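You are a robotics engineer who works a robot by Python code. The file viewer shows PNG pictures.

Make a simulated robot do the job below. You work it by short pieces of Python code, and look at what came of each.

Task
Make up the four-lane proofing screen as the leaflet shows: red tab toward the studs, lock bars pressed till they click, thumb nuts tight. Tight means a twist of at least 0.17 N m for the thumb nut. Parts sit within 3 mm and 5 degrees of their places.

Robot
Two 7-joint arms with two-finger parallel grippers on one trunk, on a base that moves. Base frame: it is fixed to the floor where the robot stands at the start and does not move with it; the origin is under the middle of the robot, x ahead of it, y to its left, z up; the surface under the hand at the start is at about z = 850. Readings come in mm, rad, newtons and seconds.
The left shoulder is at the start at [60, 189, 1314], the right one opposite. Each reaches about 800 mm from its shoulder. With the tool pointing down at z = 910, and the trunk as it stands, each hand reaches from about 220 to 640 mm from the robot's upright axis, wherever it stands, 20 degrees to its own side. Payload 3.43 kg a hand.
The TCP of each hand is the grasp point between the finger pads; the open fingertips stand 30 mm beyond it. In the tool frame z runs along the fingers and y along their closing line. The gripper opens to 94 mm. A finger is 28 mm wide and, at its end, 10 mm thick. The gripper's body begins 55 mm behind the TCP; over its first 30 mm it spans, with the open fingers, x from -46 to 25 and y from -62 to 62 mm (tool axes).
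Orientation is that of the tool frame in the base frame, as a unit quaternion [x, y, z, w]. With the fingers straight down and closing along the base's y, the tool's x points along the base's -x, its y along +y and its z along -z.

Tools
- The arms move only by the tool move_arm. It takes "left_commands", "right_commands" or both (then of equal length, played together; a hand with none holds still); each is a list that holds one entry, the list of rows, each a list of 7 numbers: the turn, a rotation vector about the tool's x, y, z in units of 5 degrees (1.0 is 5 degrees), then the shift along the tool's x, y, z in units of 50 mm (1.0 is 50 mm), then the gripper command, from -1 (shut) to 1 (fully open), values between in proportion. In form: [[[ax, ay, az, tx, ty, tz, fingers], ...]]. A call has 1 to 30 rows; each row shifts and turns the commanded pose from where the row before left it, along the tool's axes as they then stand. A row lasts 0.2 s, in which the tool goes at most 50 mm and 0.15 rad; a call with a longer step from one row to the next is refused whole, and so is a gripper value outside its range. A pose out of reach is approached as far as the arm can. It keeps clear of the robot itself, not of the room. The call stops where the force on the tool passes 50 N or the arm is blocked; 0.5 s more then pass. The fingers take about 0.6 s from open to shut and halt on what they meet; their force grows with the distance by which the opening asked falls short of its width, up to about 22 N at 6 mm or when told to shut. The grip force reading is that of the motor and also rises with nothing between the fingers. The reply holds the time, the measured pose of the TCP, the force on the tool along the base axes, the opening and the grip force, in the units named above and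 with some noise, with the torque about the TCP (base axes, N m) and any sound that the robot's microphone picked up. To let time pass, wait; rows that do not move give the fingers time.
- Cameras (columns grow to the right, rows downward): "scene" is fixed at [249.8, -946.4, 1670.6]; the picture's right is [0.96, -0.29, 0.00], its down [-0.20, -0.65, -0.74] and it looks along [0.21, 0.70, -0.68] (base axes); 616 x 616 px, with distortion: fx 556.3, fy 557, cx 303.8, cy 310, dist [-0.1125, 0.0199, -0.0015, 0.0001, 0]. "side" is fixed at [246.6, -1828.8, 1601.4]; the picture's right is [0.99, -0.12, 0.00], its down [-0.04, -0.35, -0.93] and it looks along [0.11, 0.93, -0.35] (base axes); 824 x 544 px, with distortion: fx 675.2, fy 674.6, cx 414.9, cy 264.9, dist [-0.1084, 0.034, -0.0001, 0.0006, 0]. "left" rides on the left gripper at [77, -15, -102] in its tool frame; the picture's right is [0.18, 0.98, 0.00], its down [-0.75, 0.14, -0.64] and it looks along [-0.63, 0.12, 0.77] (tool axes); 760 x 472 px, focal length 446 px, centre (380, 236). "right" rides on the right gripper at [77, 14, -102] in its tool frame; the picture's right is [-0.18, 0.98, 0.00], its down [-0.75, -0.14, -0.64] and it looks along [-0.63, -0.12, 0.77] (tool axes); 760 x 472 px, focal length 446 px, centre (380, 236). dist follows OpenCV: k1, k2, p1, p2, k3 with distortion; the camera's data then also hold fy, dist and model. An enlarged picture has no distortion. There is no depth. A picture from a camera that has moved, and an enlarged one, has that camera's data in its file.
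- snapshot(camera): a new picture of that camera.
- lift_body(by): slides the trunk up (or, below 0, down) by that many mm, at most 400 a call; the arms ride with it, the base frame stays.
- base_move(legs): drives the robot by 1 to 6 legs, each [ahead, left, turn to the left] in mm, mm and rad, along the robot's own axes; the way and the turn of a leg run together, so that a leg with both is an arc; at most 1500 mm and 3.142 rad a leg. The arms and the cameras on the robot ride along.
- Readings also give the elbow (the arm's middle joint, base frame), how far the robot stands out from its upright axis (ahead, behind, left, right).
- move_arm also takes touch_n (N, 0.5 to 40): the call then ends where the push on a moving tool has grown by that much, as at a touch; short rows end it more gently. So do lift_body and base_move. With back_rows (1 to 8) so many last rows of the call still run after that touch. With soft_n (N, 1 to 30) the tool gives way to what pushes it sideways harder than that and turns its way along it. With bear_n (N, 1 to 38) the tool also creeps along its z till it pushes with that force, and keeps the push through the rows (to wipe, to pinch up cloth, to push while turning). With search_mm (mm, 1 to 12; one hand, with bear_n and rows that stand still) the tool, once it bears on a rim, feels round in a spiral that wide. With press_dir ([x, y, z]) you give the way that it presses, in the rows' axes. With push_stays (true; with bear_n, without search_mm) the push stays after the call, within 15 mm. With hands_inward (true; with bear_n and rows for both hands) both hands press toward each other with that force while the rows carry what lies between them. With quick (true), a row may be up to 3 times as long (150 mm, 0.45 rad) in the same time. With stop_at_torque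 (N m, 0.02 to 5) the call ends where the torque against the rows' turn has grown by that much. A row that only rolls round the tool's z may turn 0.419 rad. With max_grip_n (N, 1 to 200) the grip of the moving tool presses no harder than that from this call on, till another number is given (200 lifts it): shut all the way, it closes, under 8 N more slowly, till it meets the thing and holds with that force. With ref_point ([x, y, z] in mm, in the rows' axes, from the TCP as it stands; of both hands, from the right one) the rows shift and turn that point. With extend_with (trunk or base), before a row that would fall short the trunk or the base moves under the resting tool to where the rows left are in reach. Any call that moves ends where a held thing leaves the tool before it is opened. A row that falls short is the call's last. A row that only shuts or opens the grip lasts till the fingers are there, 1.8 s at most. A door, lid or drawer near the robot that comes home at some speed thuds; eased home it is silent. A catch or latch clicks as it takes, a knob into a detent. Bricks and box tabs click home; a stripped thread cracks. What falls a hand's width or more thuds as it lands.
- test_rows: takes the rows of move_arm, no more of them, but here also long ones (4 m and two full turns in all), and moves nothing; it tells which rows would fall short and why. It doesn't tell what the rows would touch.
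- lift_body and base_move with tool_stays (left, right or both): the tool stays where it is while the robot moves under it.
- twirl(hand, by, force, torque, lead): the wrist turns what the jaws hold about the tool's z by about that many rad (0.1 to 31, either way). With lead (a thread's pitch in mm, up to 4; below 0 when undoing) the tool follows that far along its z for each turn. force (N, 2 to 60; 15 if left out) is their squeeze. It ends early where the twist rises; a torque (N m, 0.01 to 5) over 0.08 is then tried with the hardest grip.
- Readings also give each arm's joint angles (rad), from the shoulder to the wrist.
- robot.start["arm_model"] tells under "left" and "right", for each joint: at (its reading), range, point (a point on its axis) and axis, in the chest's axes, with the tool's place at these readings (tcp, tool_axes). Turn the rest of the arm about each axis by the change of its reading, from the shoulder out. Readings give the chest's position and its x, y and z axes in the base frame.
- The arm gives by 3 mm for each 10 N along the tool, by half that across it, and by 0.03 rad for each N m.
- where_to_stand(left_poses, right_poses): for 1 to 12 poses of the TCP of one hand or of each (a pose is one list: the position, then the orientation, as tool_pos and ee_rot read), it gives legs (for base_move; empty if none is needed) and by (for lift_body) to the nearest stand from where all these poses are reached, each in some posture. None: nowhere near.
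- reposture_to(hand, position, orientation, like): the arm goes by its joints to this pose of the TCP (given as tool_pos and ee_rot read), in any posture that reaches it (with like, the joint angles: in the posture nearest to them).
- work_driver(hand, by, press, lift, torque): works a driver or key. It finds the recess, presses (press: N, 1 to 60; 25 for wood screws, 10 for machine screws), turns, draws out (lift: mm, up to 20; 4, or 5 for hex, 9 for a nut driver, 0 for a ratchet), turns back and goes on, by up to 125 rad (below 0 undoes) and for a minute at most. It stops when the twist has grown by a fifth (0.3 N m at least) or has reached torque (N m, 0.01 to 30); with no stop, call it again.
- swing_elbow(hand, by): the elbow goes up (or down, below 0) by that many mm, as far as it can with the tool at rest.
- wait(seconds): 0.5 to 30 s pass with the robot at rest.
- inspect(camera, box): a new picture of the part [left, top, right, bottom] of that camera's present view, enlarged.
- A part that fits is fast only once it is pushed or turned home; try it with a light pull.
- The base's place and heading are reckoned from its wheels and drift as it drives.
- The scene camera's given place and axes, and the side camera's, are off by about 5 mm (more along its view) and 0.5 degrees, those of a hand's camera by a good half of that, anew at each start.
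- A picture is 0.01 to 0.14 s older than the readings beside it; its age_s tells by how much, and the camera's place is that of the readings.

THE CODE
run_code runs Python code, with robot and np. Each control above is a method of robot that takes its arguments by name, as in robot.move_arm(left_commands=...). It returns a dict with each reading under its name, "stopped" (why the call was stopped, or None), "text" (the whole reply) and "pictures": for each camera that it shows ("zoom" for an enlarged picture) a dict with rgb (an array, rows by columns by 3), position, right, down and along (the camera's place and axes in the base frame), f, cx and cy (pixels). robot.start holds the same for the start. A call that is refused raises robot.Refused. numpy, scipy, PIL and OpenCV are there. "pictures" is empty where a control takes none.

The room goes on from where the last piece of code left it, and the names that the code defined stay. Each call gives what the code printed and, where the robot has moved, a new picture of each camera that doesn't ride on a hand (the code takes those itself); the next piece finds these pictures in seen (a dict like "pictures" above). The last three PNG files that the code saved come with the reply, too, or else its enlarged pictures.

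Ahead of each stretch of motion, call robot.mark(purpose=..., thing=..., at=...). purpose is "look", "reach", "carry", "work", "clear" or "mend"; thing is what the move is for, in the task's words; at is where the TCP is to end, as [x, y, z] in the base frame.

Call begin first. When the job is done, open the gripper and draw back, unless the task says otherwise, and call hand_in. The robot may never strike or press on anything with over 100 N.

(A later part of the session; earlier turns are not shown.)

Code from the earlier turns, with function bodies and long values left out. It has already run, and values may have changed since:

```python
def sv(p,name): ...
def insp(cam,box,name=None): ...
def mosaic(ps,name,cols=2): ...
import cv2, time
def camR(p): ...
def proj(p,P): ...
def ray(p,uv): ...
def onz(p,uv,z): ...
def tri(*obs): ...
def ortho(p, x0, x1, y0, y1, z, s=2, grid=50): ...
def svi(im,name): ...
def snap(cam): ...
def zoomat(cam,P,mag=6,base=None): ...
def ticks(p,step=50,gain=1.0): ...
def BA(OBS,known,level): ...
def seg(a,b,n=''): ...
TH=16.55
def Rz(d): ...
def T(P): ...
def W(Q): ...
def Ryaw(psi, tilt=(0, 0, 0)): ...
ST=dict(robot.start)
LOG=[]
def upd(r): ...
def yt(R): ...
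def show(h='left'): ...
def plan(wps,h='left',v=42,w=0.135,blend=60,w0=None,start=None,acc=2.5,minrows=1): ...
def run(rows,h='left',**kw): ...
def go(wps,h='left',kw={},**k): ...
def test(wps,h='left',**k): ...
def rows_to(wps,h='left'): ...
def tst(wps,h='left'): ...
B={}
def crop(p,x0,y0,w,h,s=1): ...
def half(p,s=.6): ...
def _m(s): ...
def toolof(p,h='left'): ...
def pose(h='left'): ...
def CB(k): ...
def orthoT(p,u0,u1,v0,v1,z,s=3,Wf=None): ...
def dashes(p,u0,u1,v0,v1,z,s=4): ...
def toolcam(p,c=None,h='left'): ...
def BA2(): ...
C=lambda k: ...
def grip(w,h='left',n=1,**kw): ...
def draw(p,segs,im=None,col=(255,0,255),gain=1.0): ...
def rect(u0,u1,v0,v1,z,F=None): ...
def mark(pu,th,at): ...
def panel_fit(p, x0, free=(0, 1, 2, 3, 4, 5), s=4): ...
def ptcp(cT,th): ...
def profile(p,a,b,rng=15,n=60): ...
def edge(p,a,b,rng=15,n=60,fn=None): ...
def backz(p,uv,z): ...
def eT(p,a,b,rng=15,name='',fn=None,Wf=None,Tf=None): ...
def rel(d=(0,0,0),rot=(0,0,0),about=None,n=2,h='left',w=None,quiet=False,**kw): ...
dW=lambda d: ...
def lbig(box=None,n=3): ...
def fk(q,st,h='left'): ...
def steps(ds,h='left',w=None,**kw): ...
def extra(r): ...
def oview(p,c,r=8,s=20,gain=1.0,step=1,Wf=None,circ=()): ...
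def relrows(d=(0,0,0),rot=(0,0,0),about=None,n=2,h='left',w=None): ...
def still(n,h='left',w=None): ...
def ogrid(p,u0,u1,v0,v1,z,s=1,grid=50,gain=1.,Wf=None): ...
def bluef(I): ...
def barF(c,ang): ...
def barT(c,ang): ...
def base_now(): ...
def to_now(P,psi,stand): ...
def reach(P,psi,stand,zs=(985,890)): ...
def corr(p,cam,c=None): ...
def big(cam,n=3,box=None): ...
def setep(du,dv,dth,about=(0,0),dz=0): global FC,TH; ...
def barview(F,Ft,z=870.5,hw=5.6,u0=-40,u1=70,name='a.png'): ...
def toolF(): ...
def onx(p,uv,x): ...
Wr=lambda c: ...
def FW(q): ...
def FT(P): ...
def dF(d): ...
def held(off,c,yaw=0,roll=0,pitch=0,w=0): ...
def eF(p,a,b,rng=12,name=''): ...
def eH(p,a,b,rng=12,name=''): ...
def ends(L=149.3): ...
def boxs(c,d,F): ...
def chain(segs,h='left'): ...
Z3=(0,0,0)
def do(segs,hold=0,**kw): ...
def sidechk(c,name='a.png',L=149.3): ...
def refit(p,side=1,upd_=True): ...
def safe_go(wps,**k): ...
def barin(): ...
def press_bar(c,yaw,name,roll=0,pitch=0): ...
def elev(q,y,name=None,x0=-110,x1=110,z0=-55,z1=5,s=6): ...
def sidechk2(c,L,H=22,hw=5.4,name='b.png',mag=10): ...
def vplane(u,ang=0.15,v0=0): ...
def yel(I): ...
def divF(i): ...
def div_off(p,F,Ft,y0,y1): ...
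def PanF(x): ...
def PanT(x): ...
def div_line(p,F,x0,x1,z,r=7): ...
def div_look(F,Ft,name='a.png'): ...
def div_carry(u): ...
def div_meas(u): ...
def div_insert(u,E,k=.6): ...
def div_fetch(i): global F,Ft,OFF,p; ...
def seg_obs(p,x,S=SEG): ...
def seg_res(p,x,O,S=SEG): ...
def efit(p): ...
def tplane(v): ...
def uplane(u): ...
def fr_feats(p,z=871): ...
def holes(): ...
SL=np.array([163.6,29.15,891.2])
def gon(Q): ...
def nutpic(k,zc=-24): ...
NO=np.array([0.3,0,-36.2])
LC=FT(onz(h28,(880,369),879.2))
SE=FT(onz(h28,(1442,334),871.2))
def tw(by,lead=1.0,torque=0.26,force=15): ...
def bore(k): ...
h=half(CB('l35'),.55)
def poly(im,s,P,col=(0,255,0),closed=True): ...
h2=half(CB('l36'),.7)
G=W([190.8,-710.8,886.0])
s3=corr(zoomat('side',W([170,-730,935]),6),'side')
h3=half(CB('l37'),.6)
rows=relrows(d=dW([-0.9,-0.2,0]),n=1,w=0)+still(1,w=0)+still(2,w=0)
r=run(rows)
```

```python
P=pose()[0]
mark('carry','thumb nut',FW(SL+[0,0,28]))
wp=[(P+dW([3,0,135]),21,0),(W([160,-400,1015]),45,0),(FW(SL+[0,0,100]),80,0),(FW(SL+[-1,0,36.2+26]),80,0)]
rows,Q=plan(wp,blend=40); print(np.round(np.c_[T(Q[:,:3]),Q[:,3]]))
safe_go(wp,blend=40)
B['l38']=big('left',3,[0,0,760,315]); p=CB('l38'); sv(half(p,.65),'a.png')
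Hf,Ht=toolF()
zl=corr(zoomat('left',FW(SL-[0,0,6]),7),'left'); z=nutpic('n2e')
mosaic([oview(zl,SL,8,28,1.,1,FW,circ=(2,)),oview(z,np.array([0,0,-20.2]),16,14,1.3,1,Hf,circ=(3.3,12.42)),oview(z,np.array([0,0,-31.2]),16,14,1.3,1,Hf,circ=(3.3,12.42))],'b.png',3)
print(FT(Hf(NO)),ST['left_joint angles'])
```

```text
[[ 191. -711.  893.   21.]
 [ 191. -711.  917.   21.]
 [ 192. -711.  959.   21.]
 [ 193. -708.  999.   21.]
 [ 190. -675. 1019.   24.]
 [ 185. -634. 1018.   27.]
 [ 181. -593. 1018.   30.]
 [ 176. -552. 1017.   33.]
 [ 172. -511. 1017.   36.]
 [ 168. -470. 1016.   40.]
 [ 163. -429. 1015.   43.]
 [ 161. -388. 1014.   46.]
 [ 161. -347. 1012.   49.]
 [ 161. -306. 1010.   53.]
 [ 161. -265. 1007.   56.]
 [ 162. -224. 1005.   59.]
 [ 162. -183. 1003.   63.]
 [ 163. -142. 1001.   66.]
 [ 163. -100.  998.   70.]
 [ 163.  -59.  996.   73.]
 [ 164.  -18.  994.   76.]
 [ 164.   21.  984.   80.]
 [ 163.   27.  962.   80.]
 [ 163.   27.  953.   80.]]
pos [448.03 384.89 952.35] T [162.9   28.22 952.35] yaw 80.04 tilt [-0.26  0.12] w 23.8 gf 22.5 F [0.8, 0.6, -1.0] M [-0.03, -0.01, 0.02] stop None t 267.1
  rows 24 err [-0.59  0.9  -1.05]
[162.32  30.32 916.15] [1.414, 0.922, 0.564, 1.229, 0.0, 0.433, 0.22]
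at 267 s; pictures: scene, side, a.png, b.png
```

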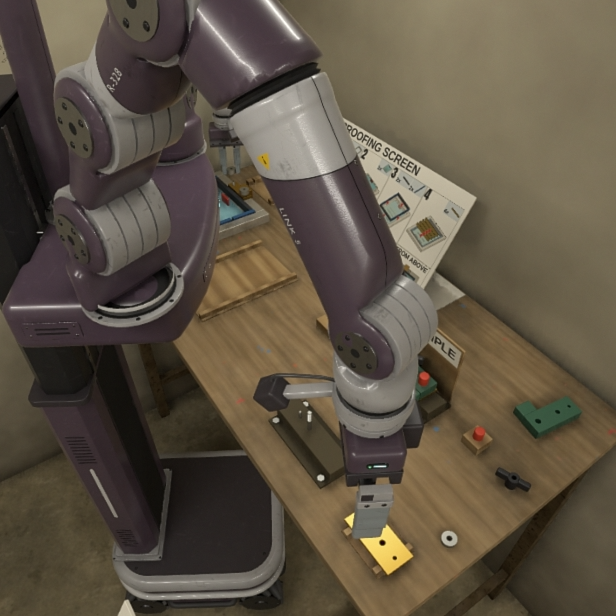

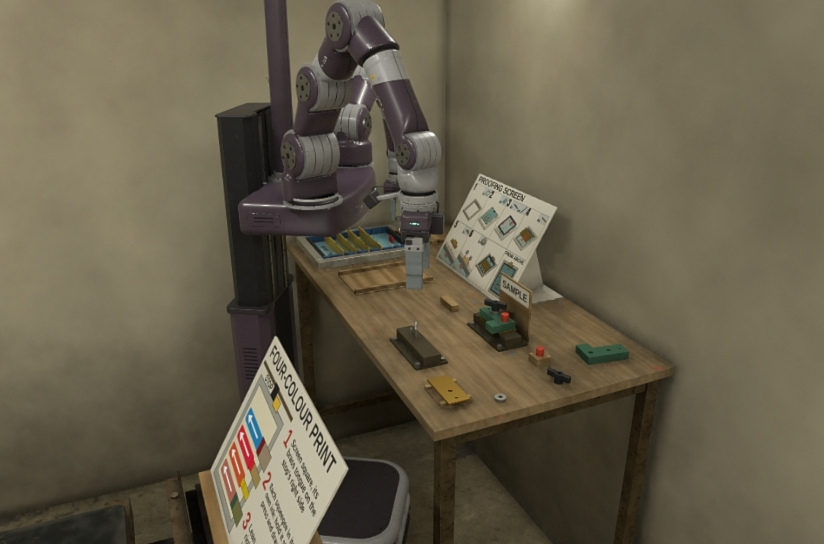

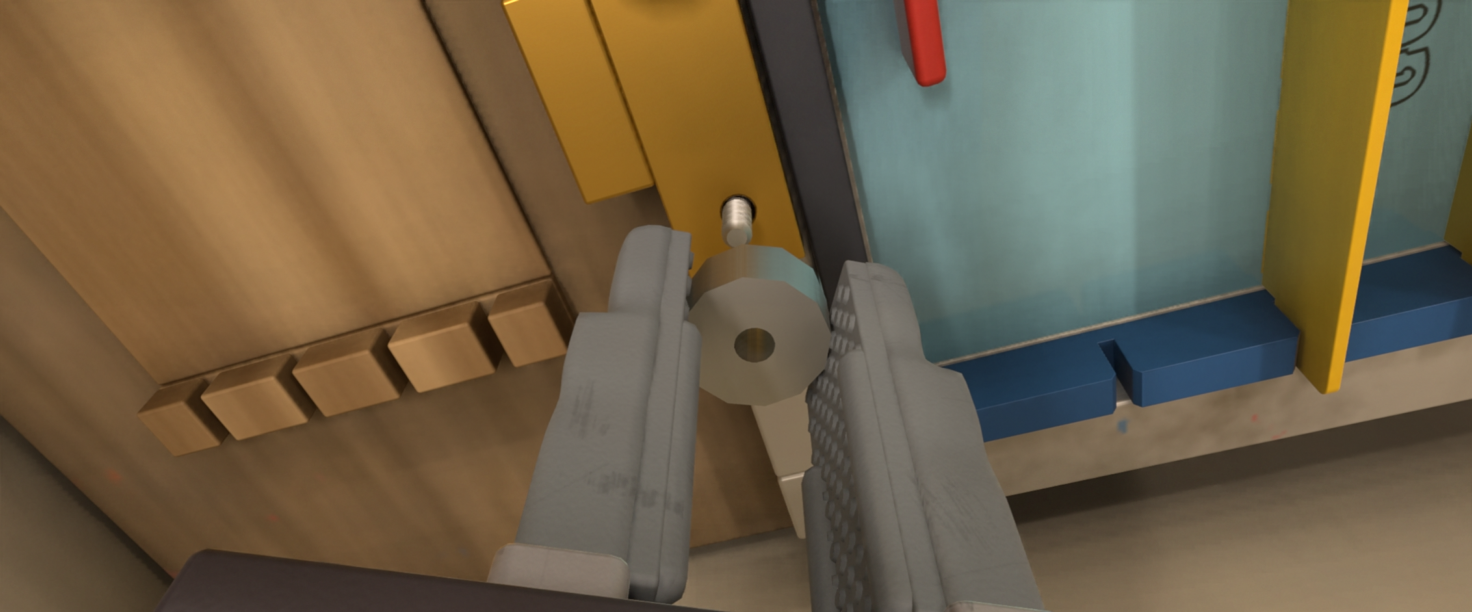

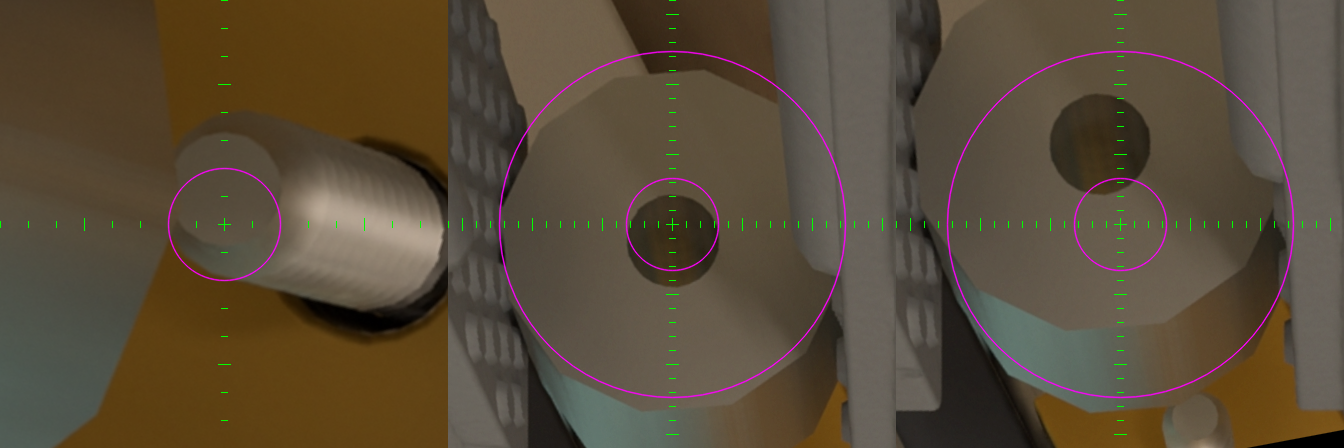

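```python
NO=np.array([-1.2,0,-36.2]); print(FT(Hf(NO)))
q=CB('l28')
def refs(q,p,dz=0): mosaic([oview(x,c+[0,0,d_],6,25,1.3,1,FW) for x,d_ in((q,0),(p,dz)) for c in (LC+[0,-40,.6],LC+[0,0,.6],SE+[0,0,.6],SL-[0,0,11.4])],'a.png',4)
refs(q,p)
```

```text
[161.64  28.99 916.16]
at 267 s; pictures: a.png
```

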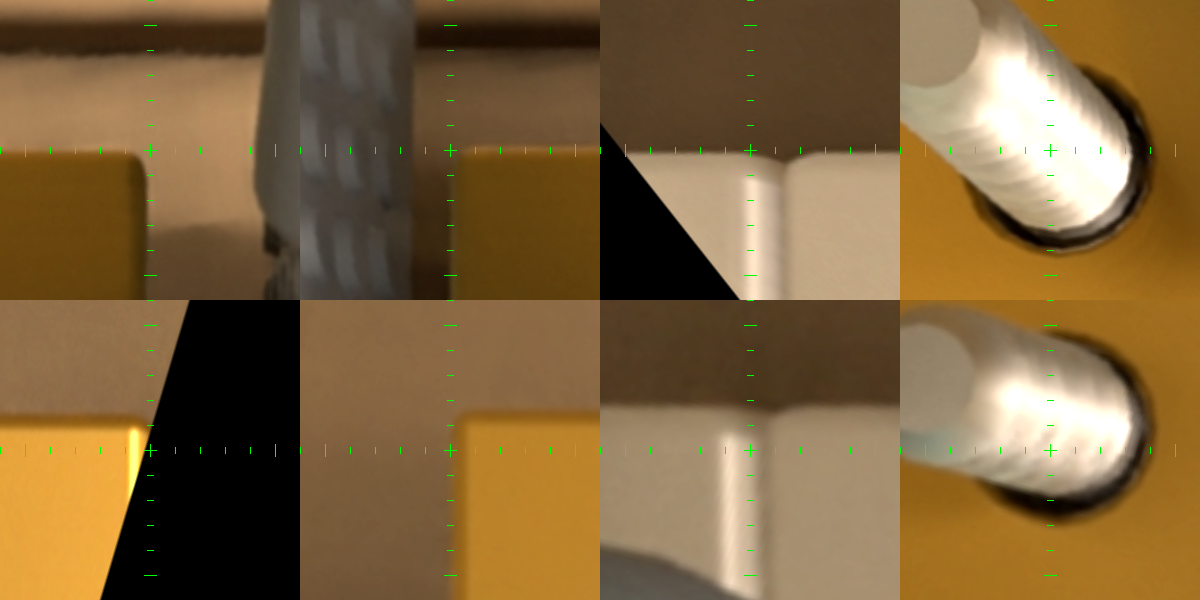

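```python
r=do([([2.9,-0.25,-16],Z3,Z3,2),([0,0,-4.3],Z3,Z3,2)])
Hf,Ht=toolF(); print('nut',FT(Hf(NO)))
B['l39']=big('left',3,[0,0,760,315]); p=CB('l39'); refs(CB('l28'),p,0.8)
```

```text
pos [451.39 386.2  932.14] T [166.5   28.51 932.14] yaw 80.03 tilt [-0.41  0.21] w 23.8 gf 22.4 F [1.3, -0.5, -1.3] M [0.02, 0.01, -0.01] stop None t 268.3
nut [165.15  29.18 895.95]
at 268 s; pictures: scene, side, a.png
```

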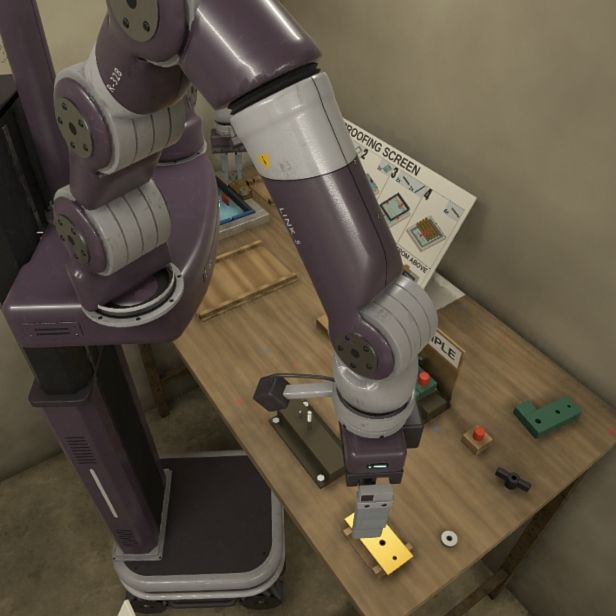

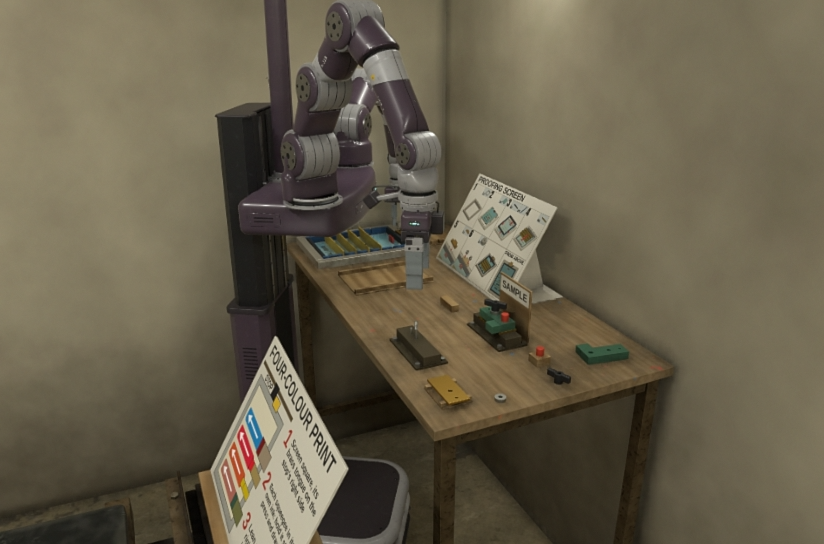

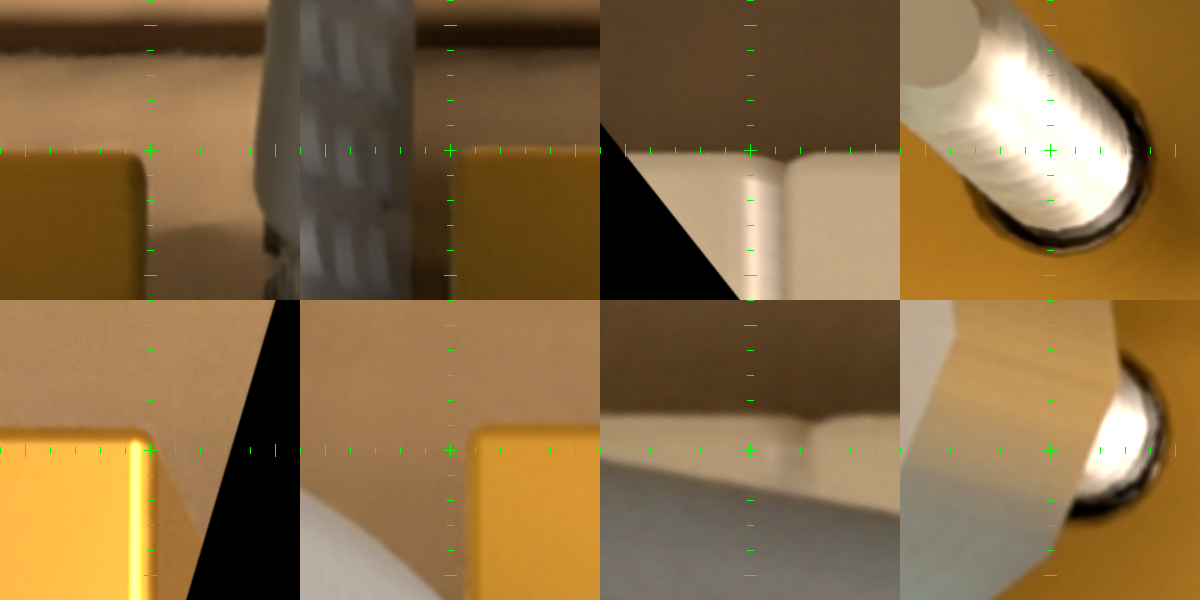

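```python
r=do([([-0.3,0,-2],Z3,Z3,2),([0,0,-12],Z3,Z3,12)],touch_n=3)
Hf,Ht=toolF(); print('nut',FT(Hf(NO)))
B['l40']=big('left',3,[0,0,760,315]); p=CB('l40'); refs(CB('l28'),p,0.8); bore('n2f'); sv(half(p,.55),'c.png')
```

```text
pos [449.89 385.77 921.86] T [164.94  28.52 921.86] yaw 80.05 tilt [-0.32  0.03] w 23.8 gf 21.6 F [1.5, -0.7, -0.2] M [-0.02, -0.09, 0.0] stop stopped in row 13 (left hand): the force on the tool changed by as much as was asked; the commanded pose now lies on the row's line, as far along as the tool got t 271.4
  >> stopped in row 13 (left hand): the force on the tool changed by as much as was asked; the commanded pose now lies on the row's line, as far along as the tool got
nut [163.72  29.22 885.67]
at 271 s; pictures: scene, side, a.png, b.png, c.png
```

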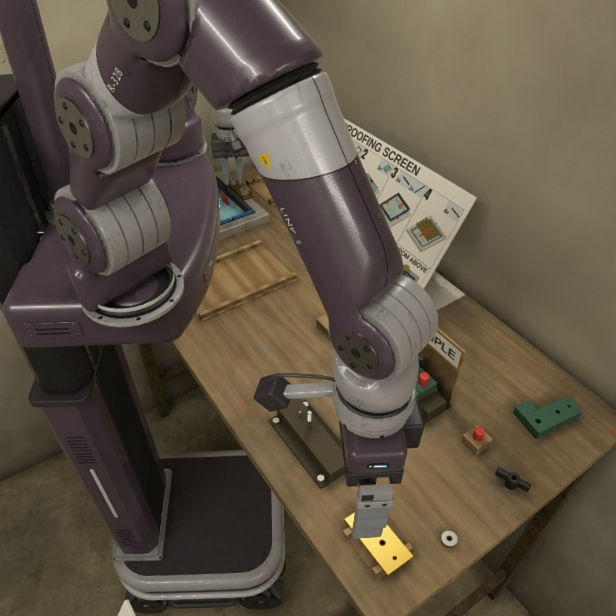

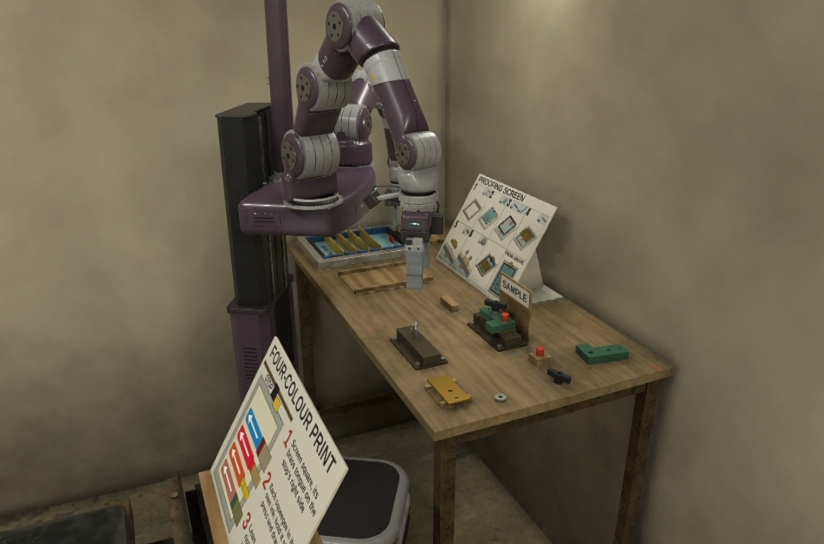

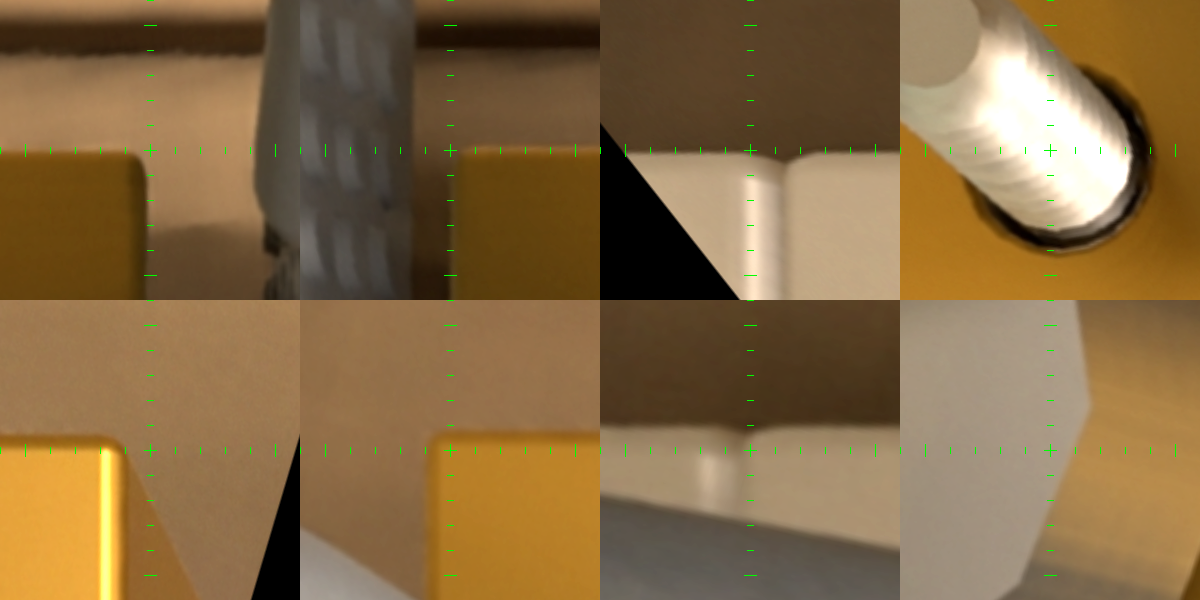

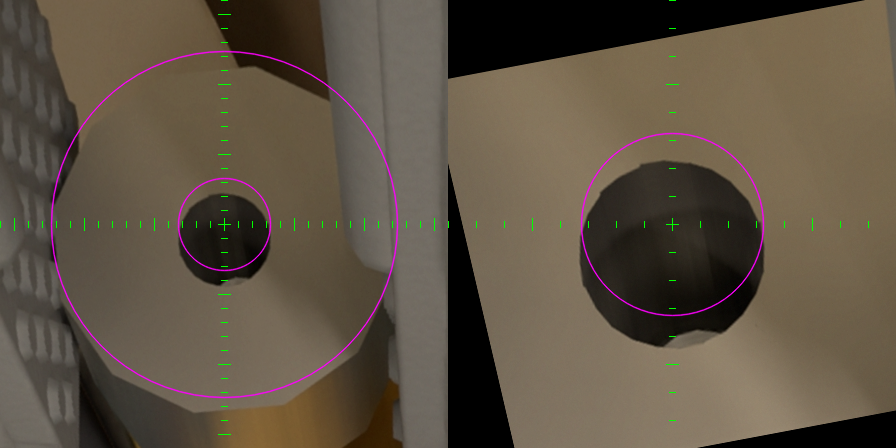

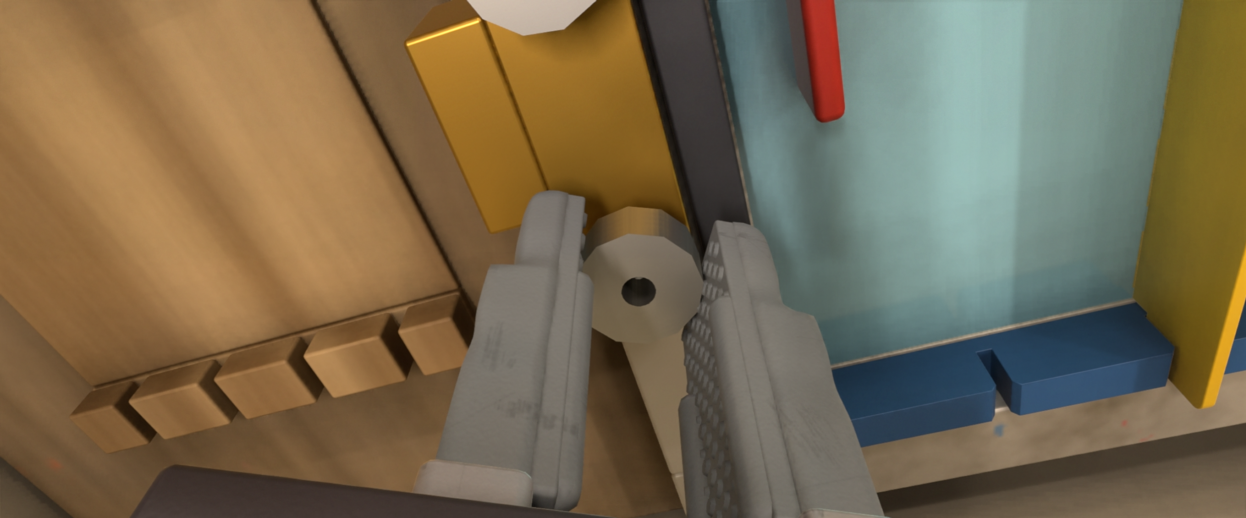

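```python
mark('work','thumb nut',pose()[0]-[0,0,3])
r=tw(28)
B['l41']=big('left',3,[0,0,760,315]); p=CB('l41'); refs(CB('l28'),p,0); bore('n2g'); sv(half(p,.55),'c.png')
```

```text
pos [450.55 384.12 919.11] T [165.09  26.76 919.11] yaw 88.52 tilt [-0.85  0.19] w 38.3 gf 0.0 F [-0.3, 0.5, -0.4] M [0.0, 0.0, -0.01] stop the twist at the wrist rose to the torque asked for t 324.0
  >> left_mean force: [0.69, -0.08, 0.05]
  >> right_mean force: [0.0, 0.3, 0.23]
  >> fingers rolled: 19.74
  >> strokes: 10
[1.408, 1.033, 0.553, 1.148, 0.009, 0.422, 0.365] F [164.48  28.72 919.11]
at 324 s; pictures: scene, side, a.png, b.png, c.png
```

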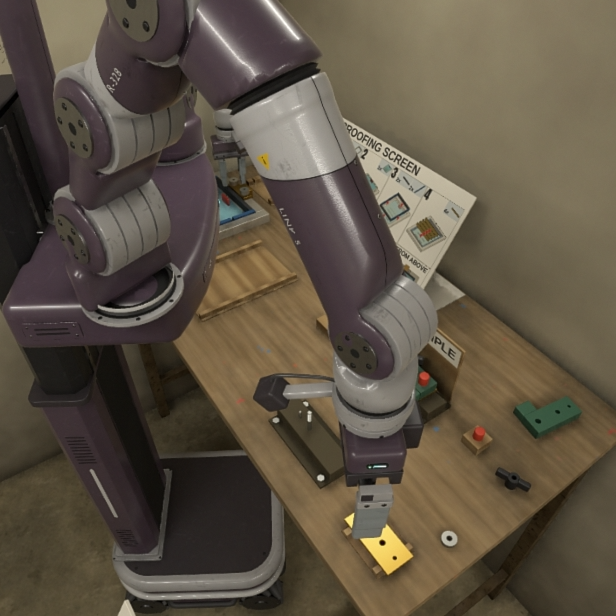

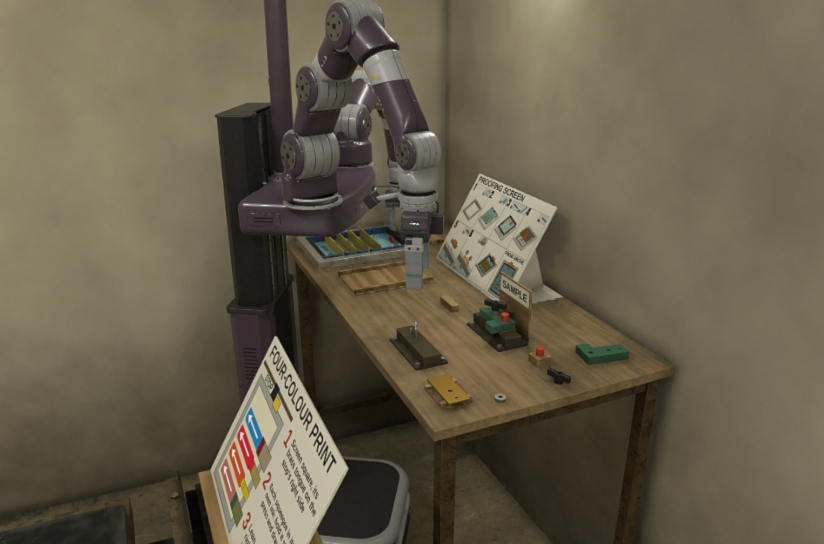

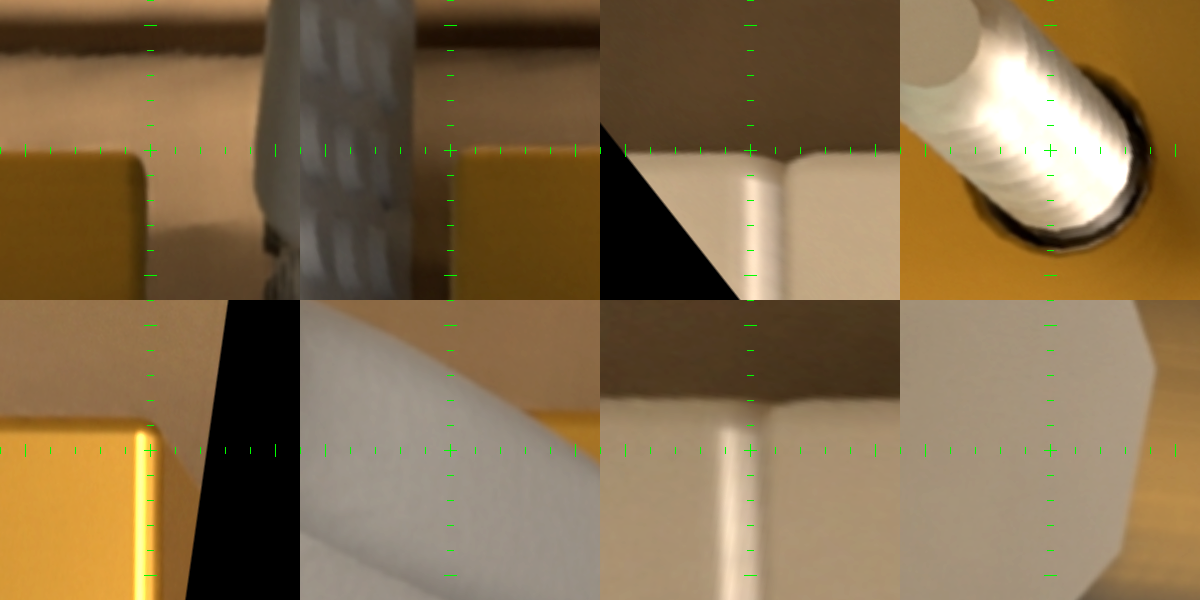

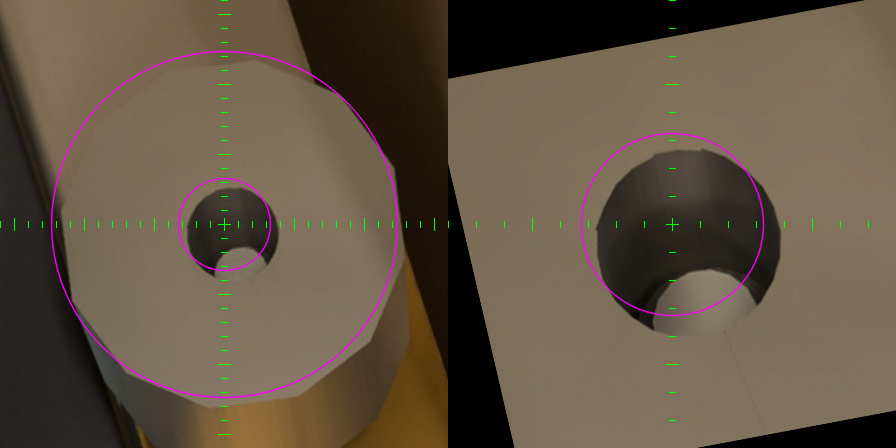

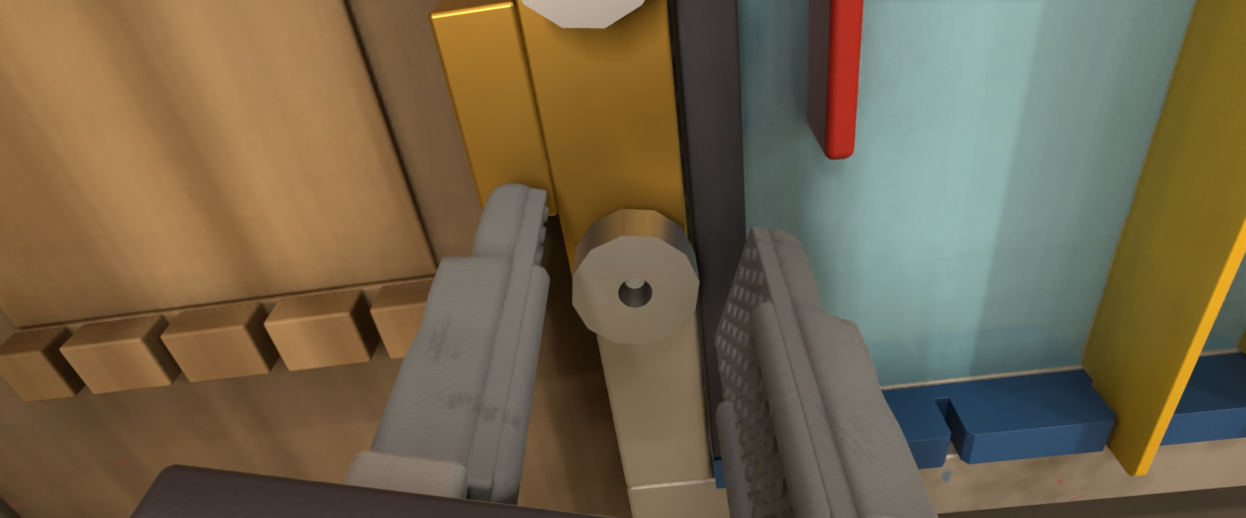

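```python
P=pose()[0]; E=W([95,-140,1120])
mark('clear','thumb nut',E)
wp=[(P+[0,0,60],88.5,44),(E,92,94)]
safe_go(wp,blend=40)
B['l42']=big('left',4); p=CB('l42'); sv(half(p,.5),'a.png')
svi(ogrid(p,-200,220,-160,160,874,2.6,50,1.1,FW),'b.png')
```

```text
pos [ 431.77  203.85 1117.36] T [  94.57 -140.2  1117.36] yaw 91.74 tilt [0.19 0.05] w 92.2 gf 0.0 F [0.4, -1.0, -0.8] M [0.01, 0.02, 0.01] stop None t 326.3
  rows 10 err [-0.36 -0.32 -2.64]
at 326 s; pictures: scene, side, a.png, b.png
```

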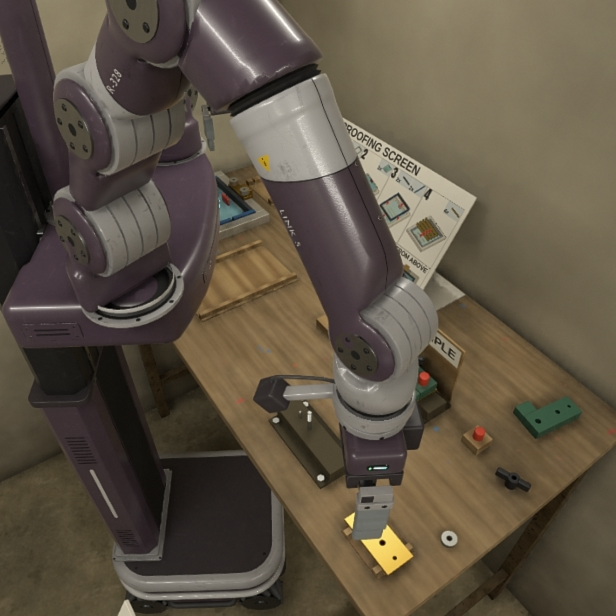

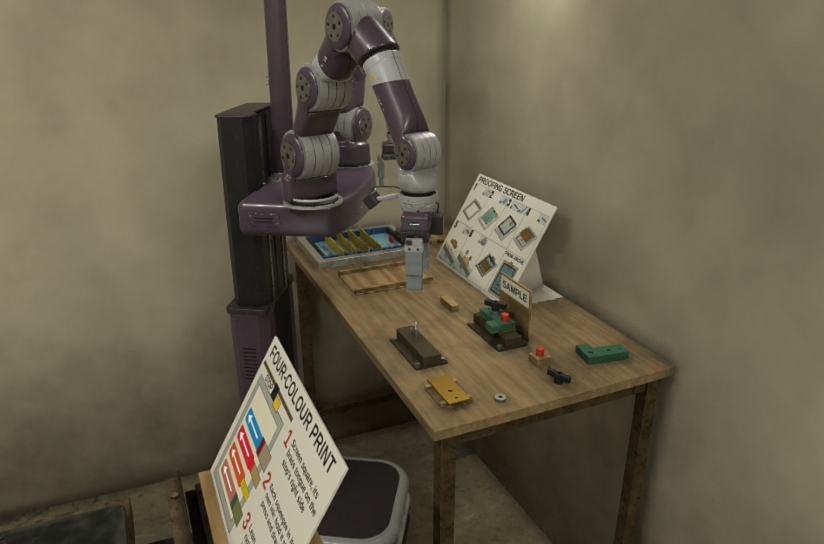

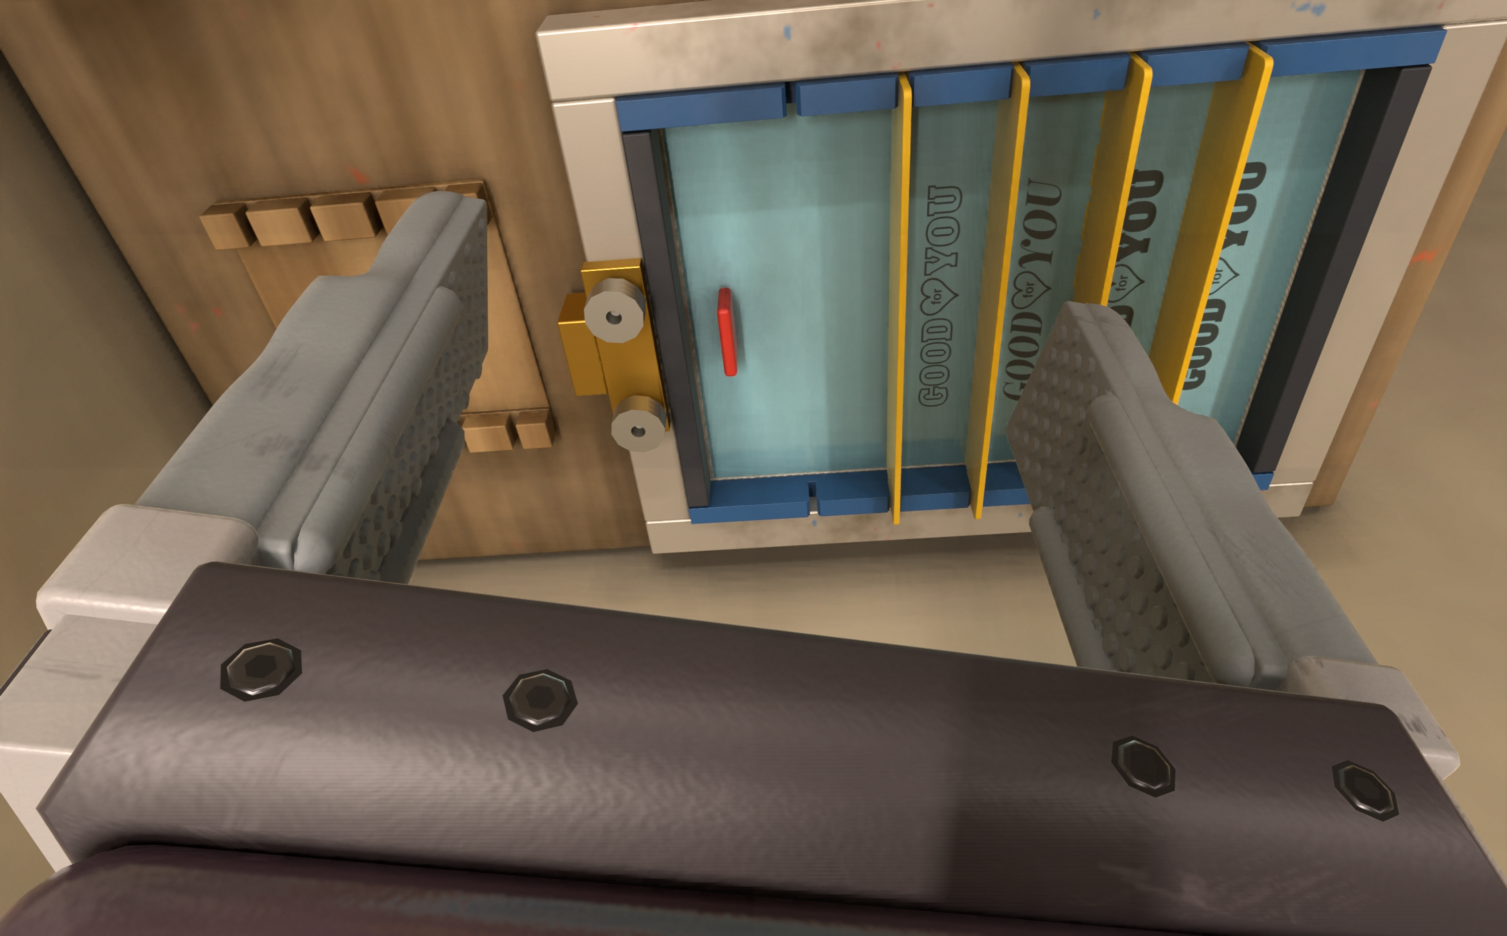

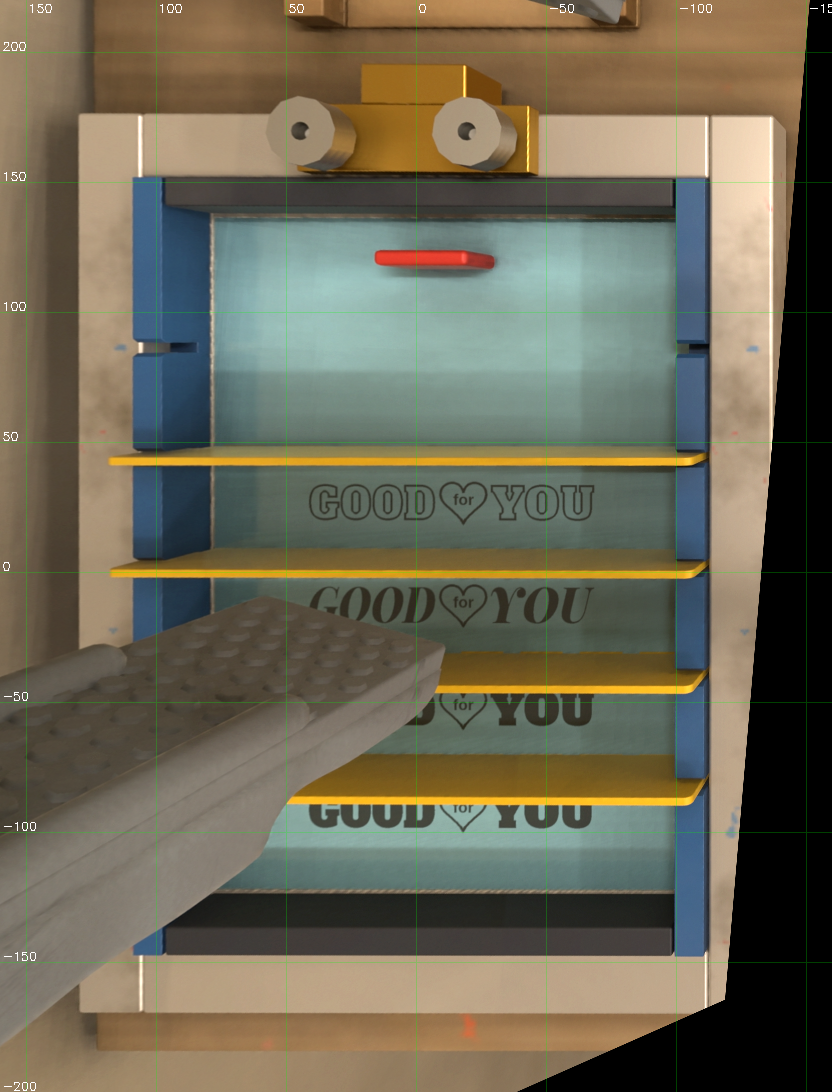

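```python
p35=CB('l35'); k=1/.55
src=np.float32([(1157,463),(938,432),(905,193),(1088,226)])*k; dst=np.float32([(80,114),(772,114),(772,1012),(80,1012)])
lf=cv2.warpPerspective(np.asarray(p35['rgb']),cv2.getPerspectiveTransform(src.astype('float32'),dst),(832,1092))
im=np.hstack([lf,ogrid(CB('l42'),-200,220,-160,160,874,2.6,50,1.1,FW)]); svi(cv2.resize(im,None,fx=.8,fy=.8,interpolation=cv2.INTER_AREA),'a.png')
a=np.asarray(robot.start['pictures']['side']['rgb']).astype('uint8')[160:460,270:690]; b=np.asarray(snap('side')['rgb']).astype('uint8')[160:460,270:690]
svi(cv2.resize(np.hstack([a,b]),None,fx=2,fy=2,interpolation=cv2.INTER_CUBIC),'b.png')
print([ (l.get('clock'),l.get('heard')) for l in LOG if l.get('heard')])
```

```text
[(54.5, 'snap'), (74.1, 'snap'), (89.8, 'snap'), (109.3, 'snap')]
at 326 s; pictures: a.png, b.png
```

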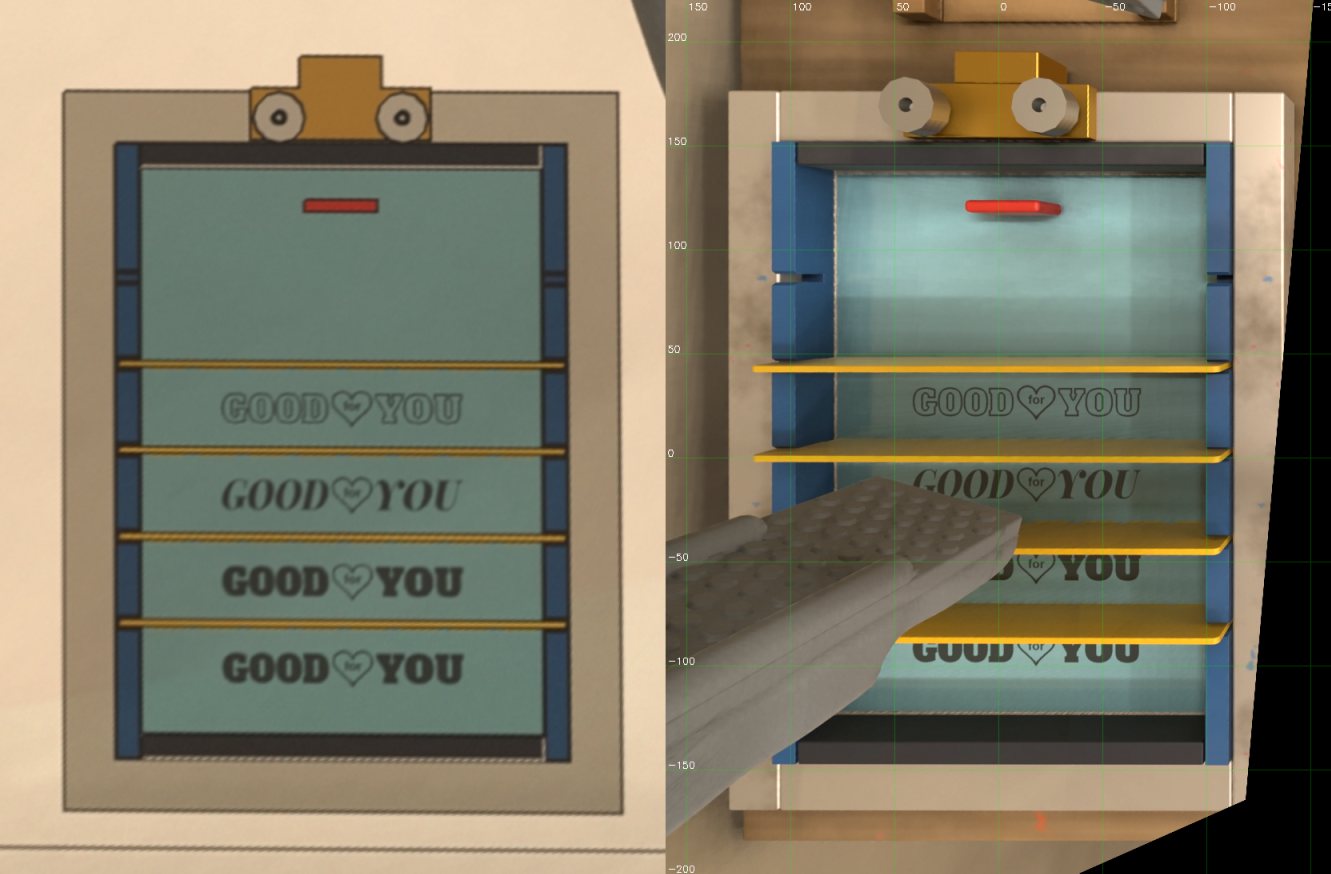

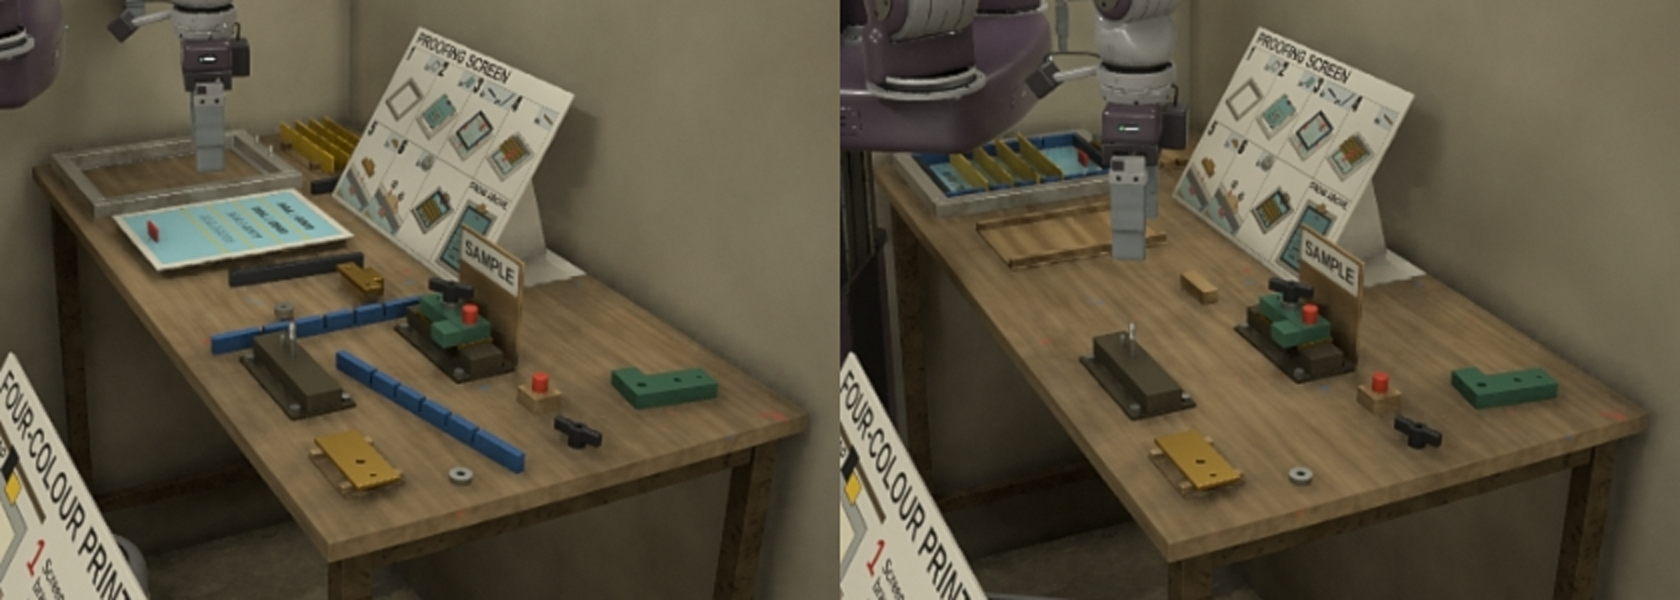

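Request:
hand_in()

```text
Handed in.
```

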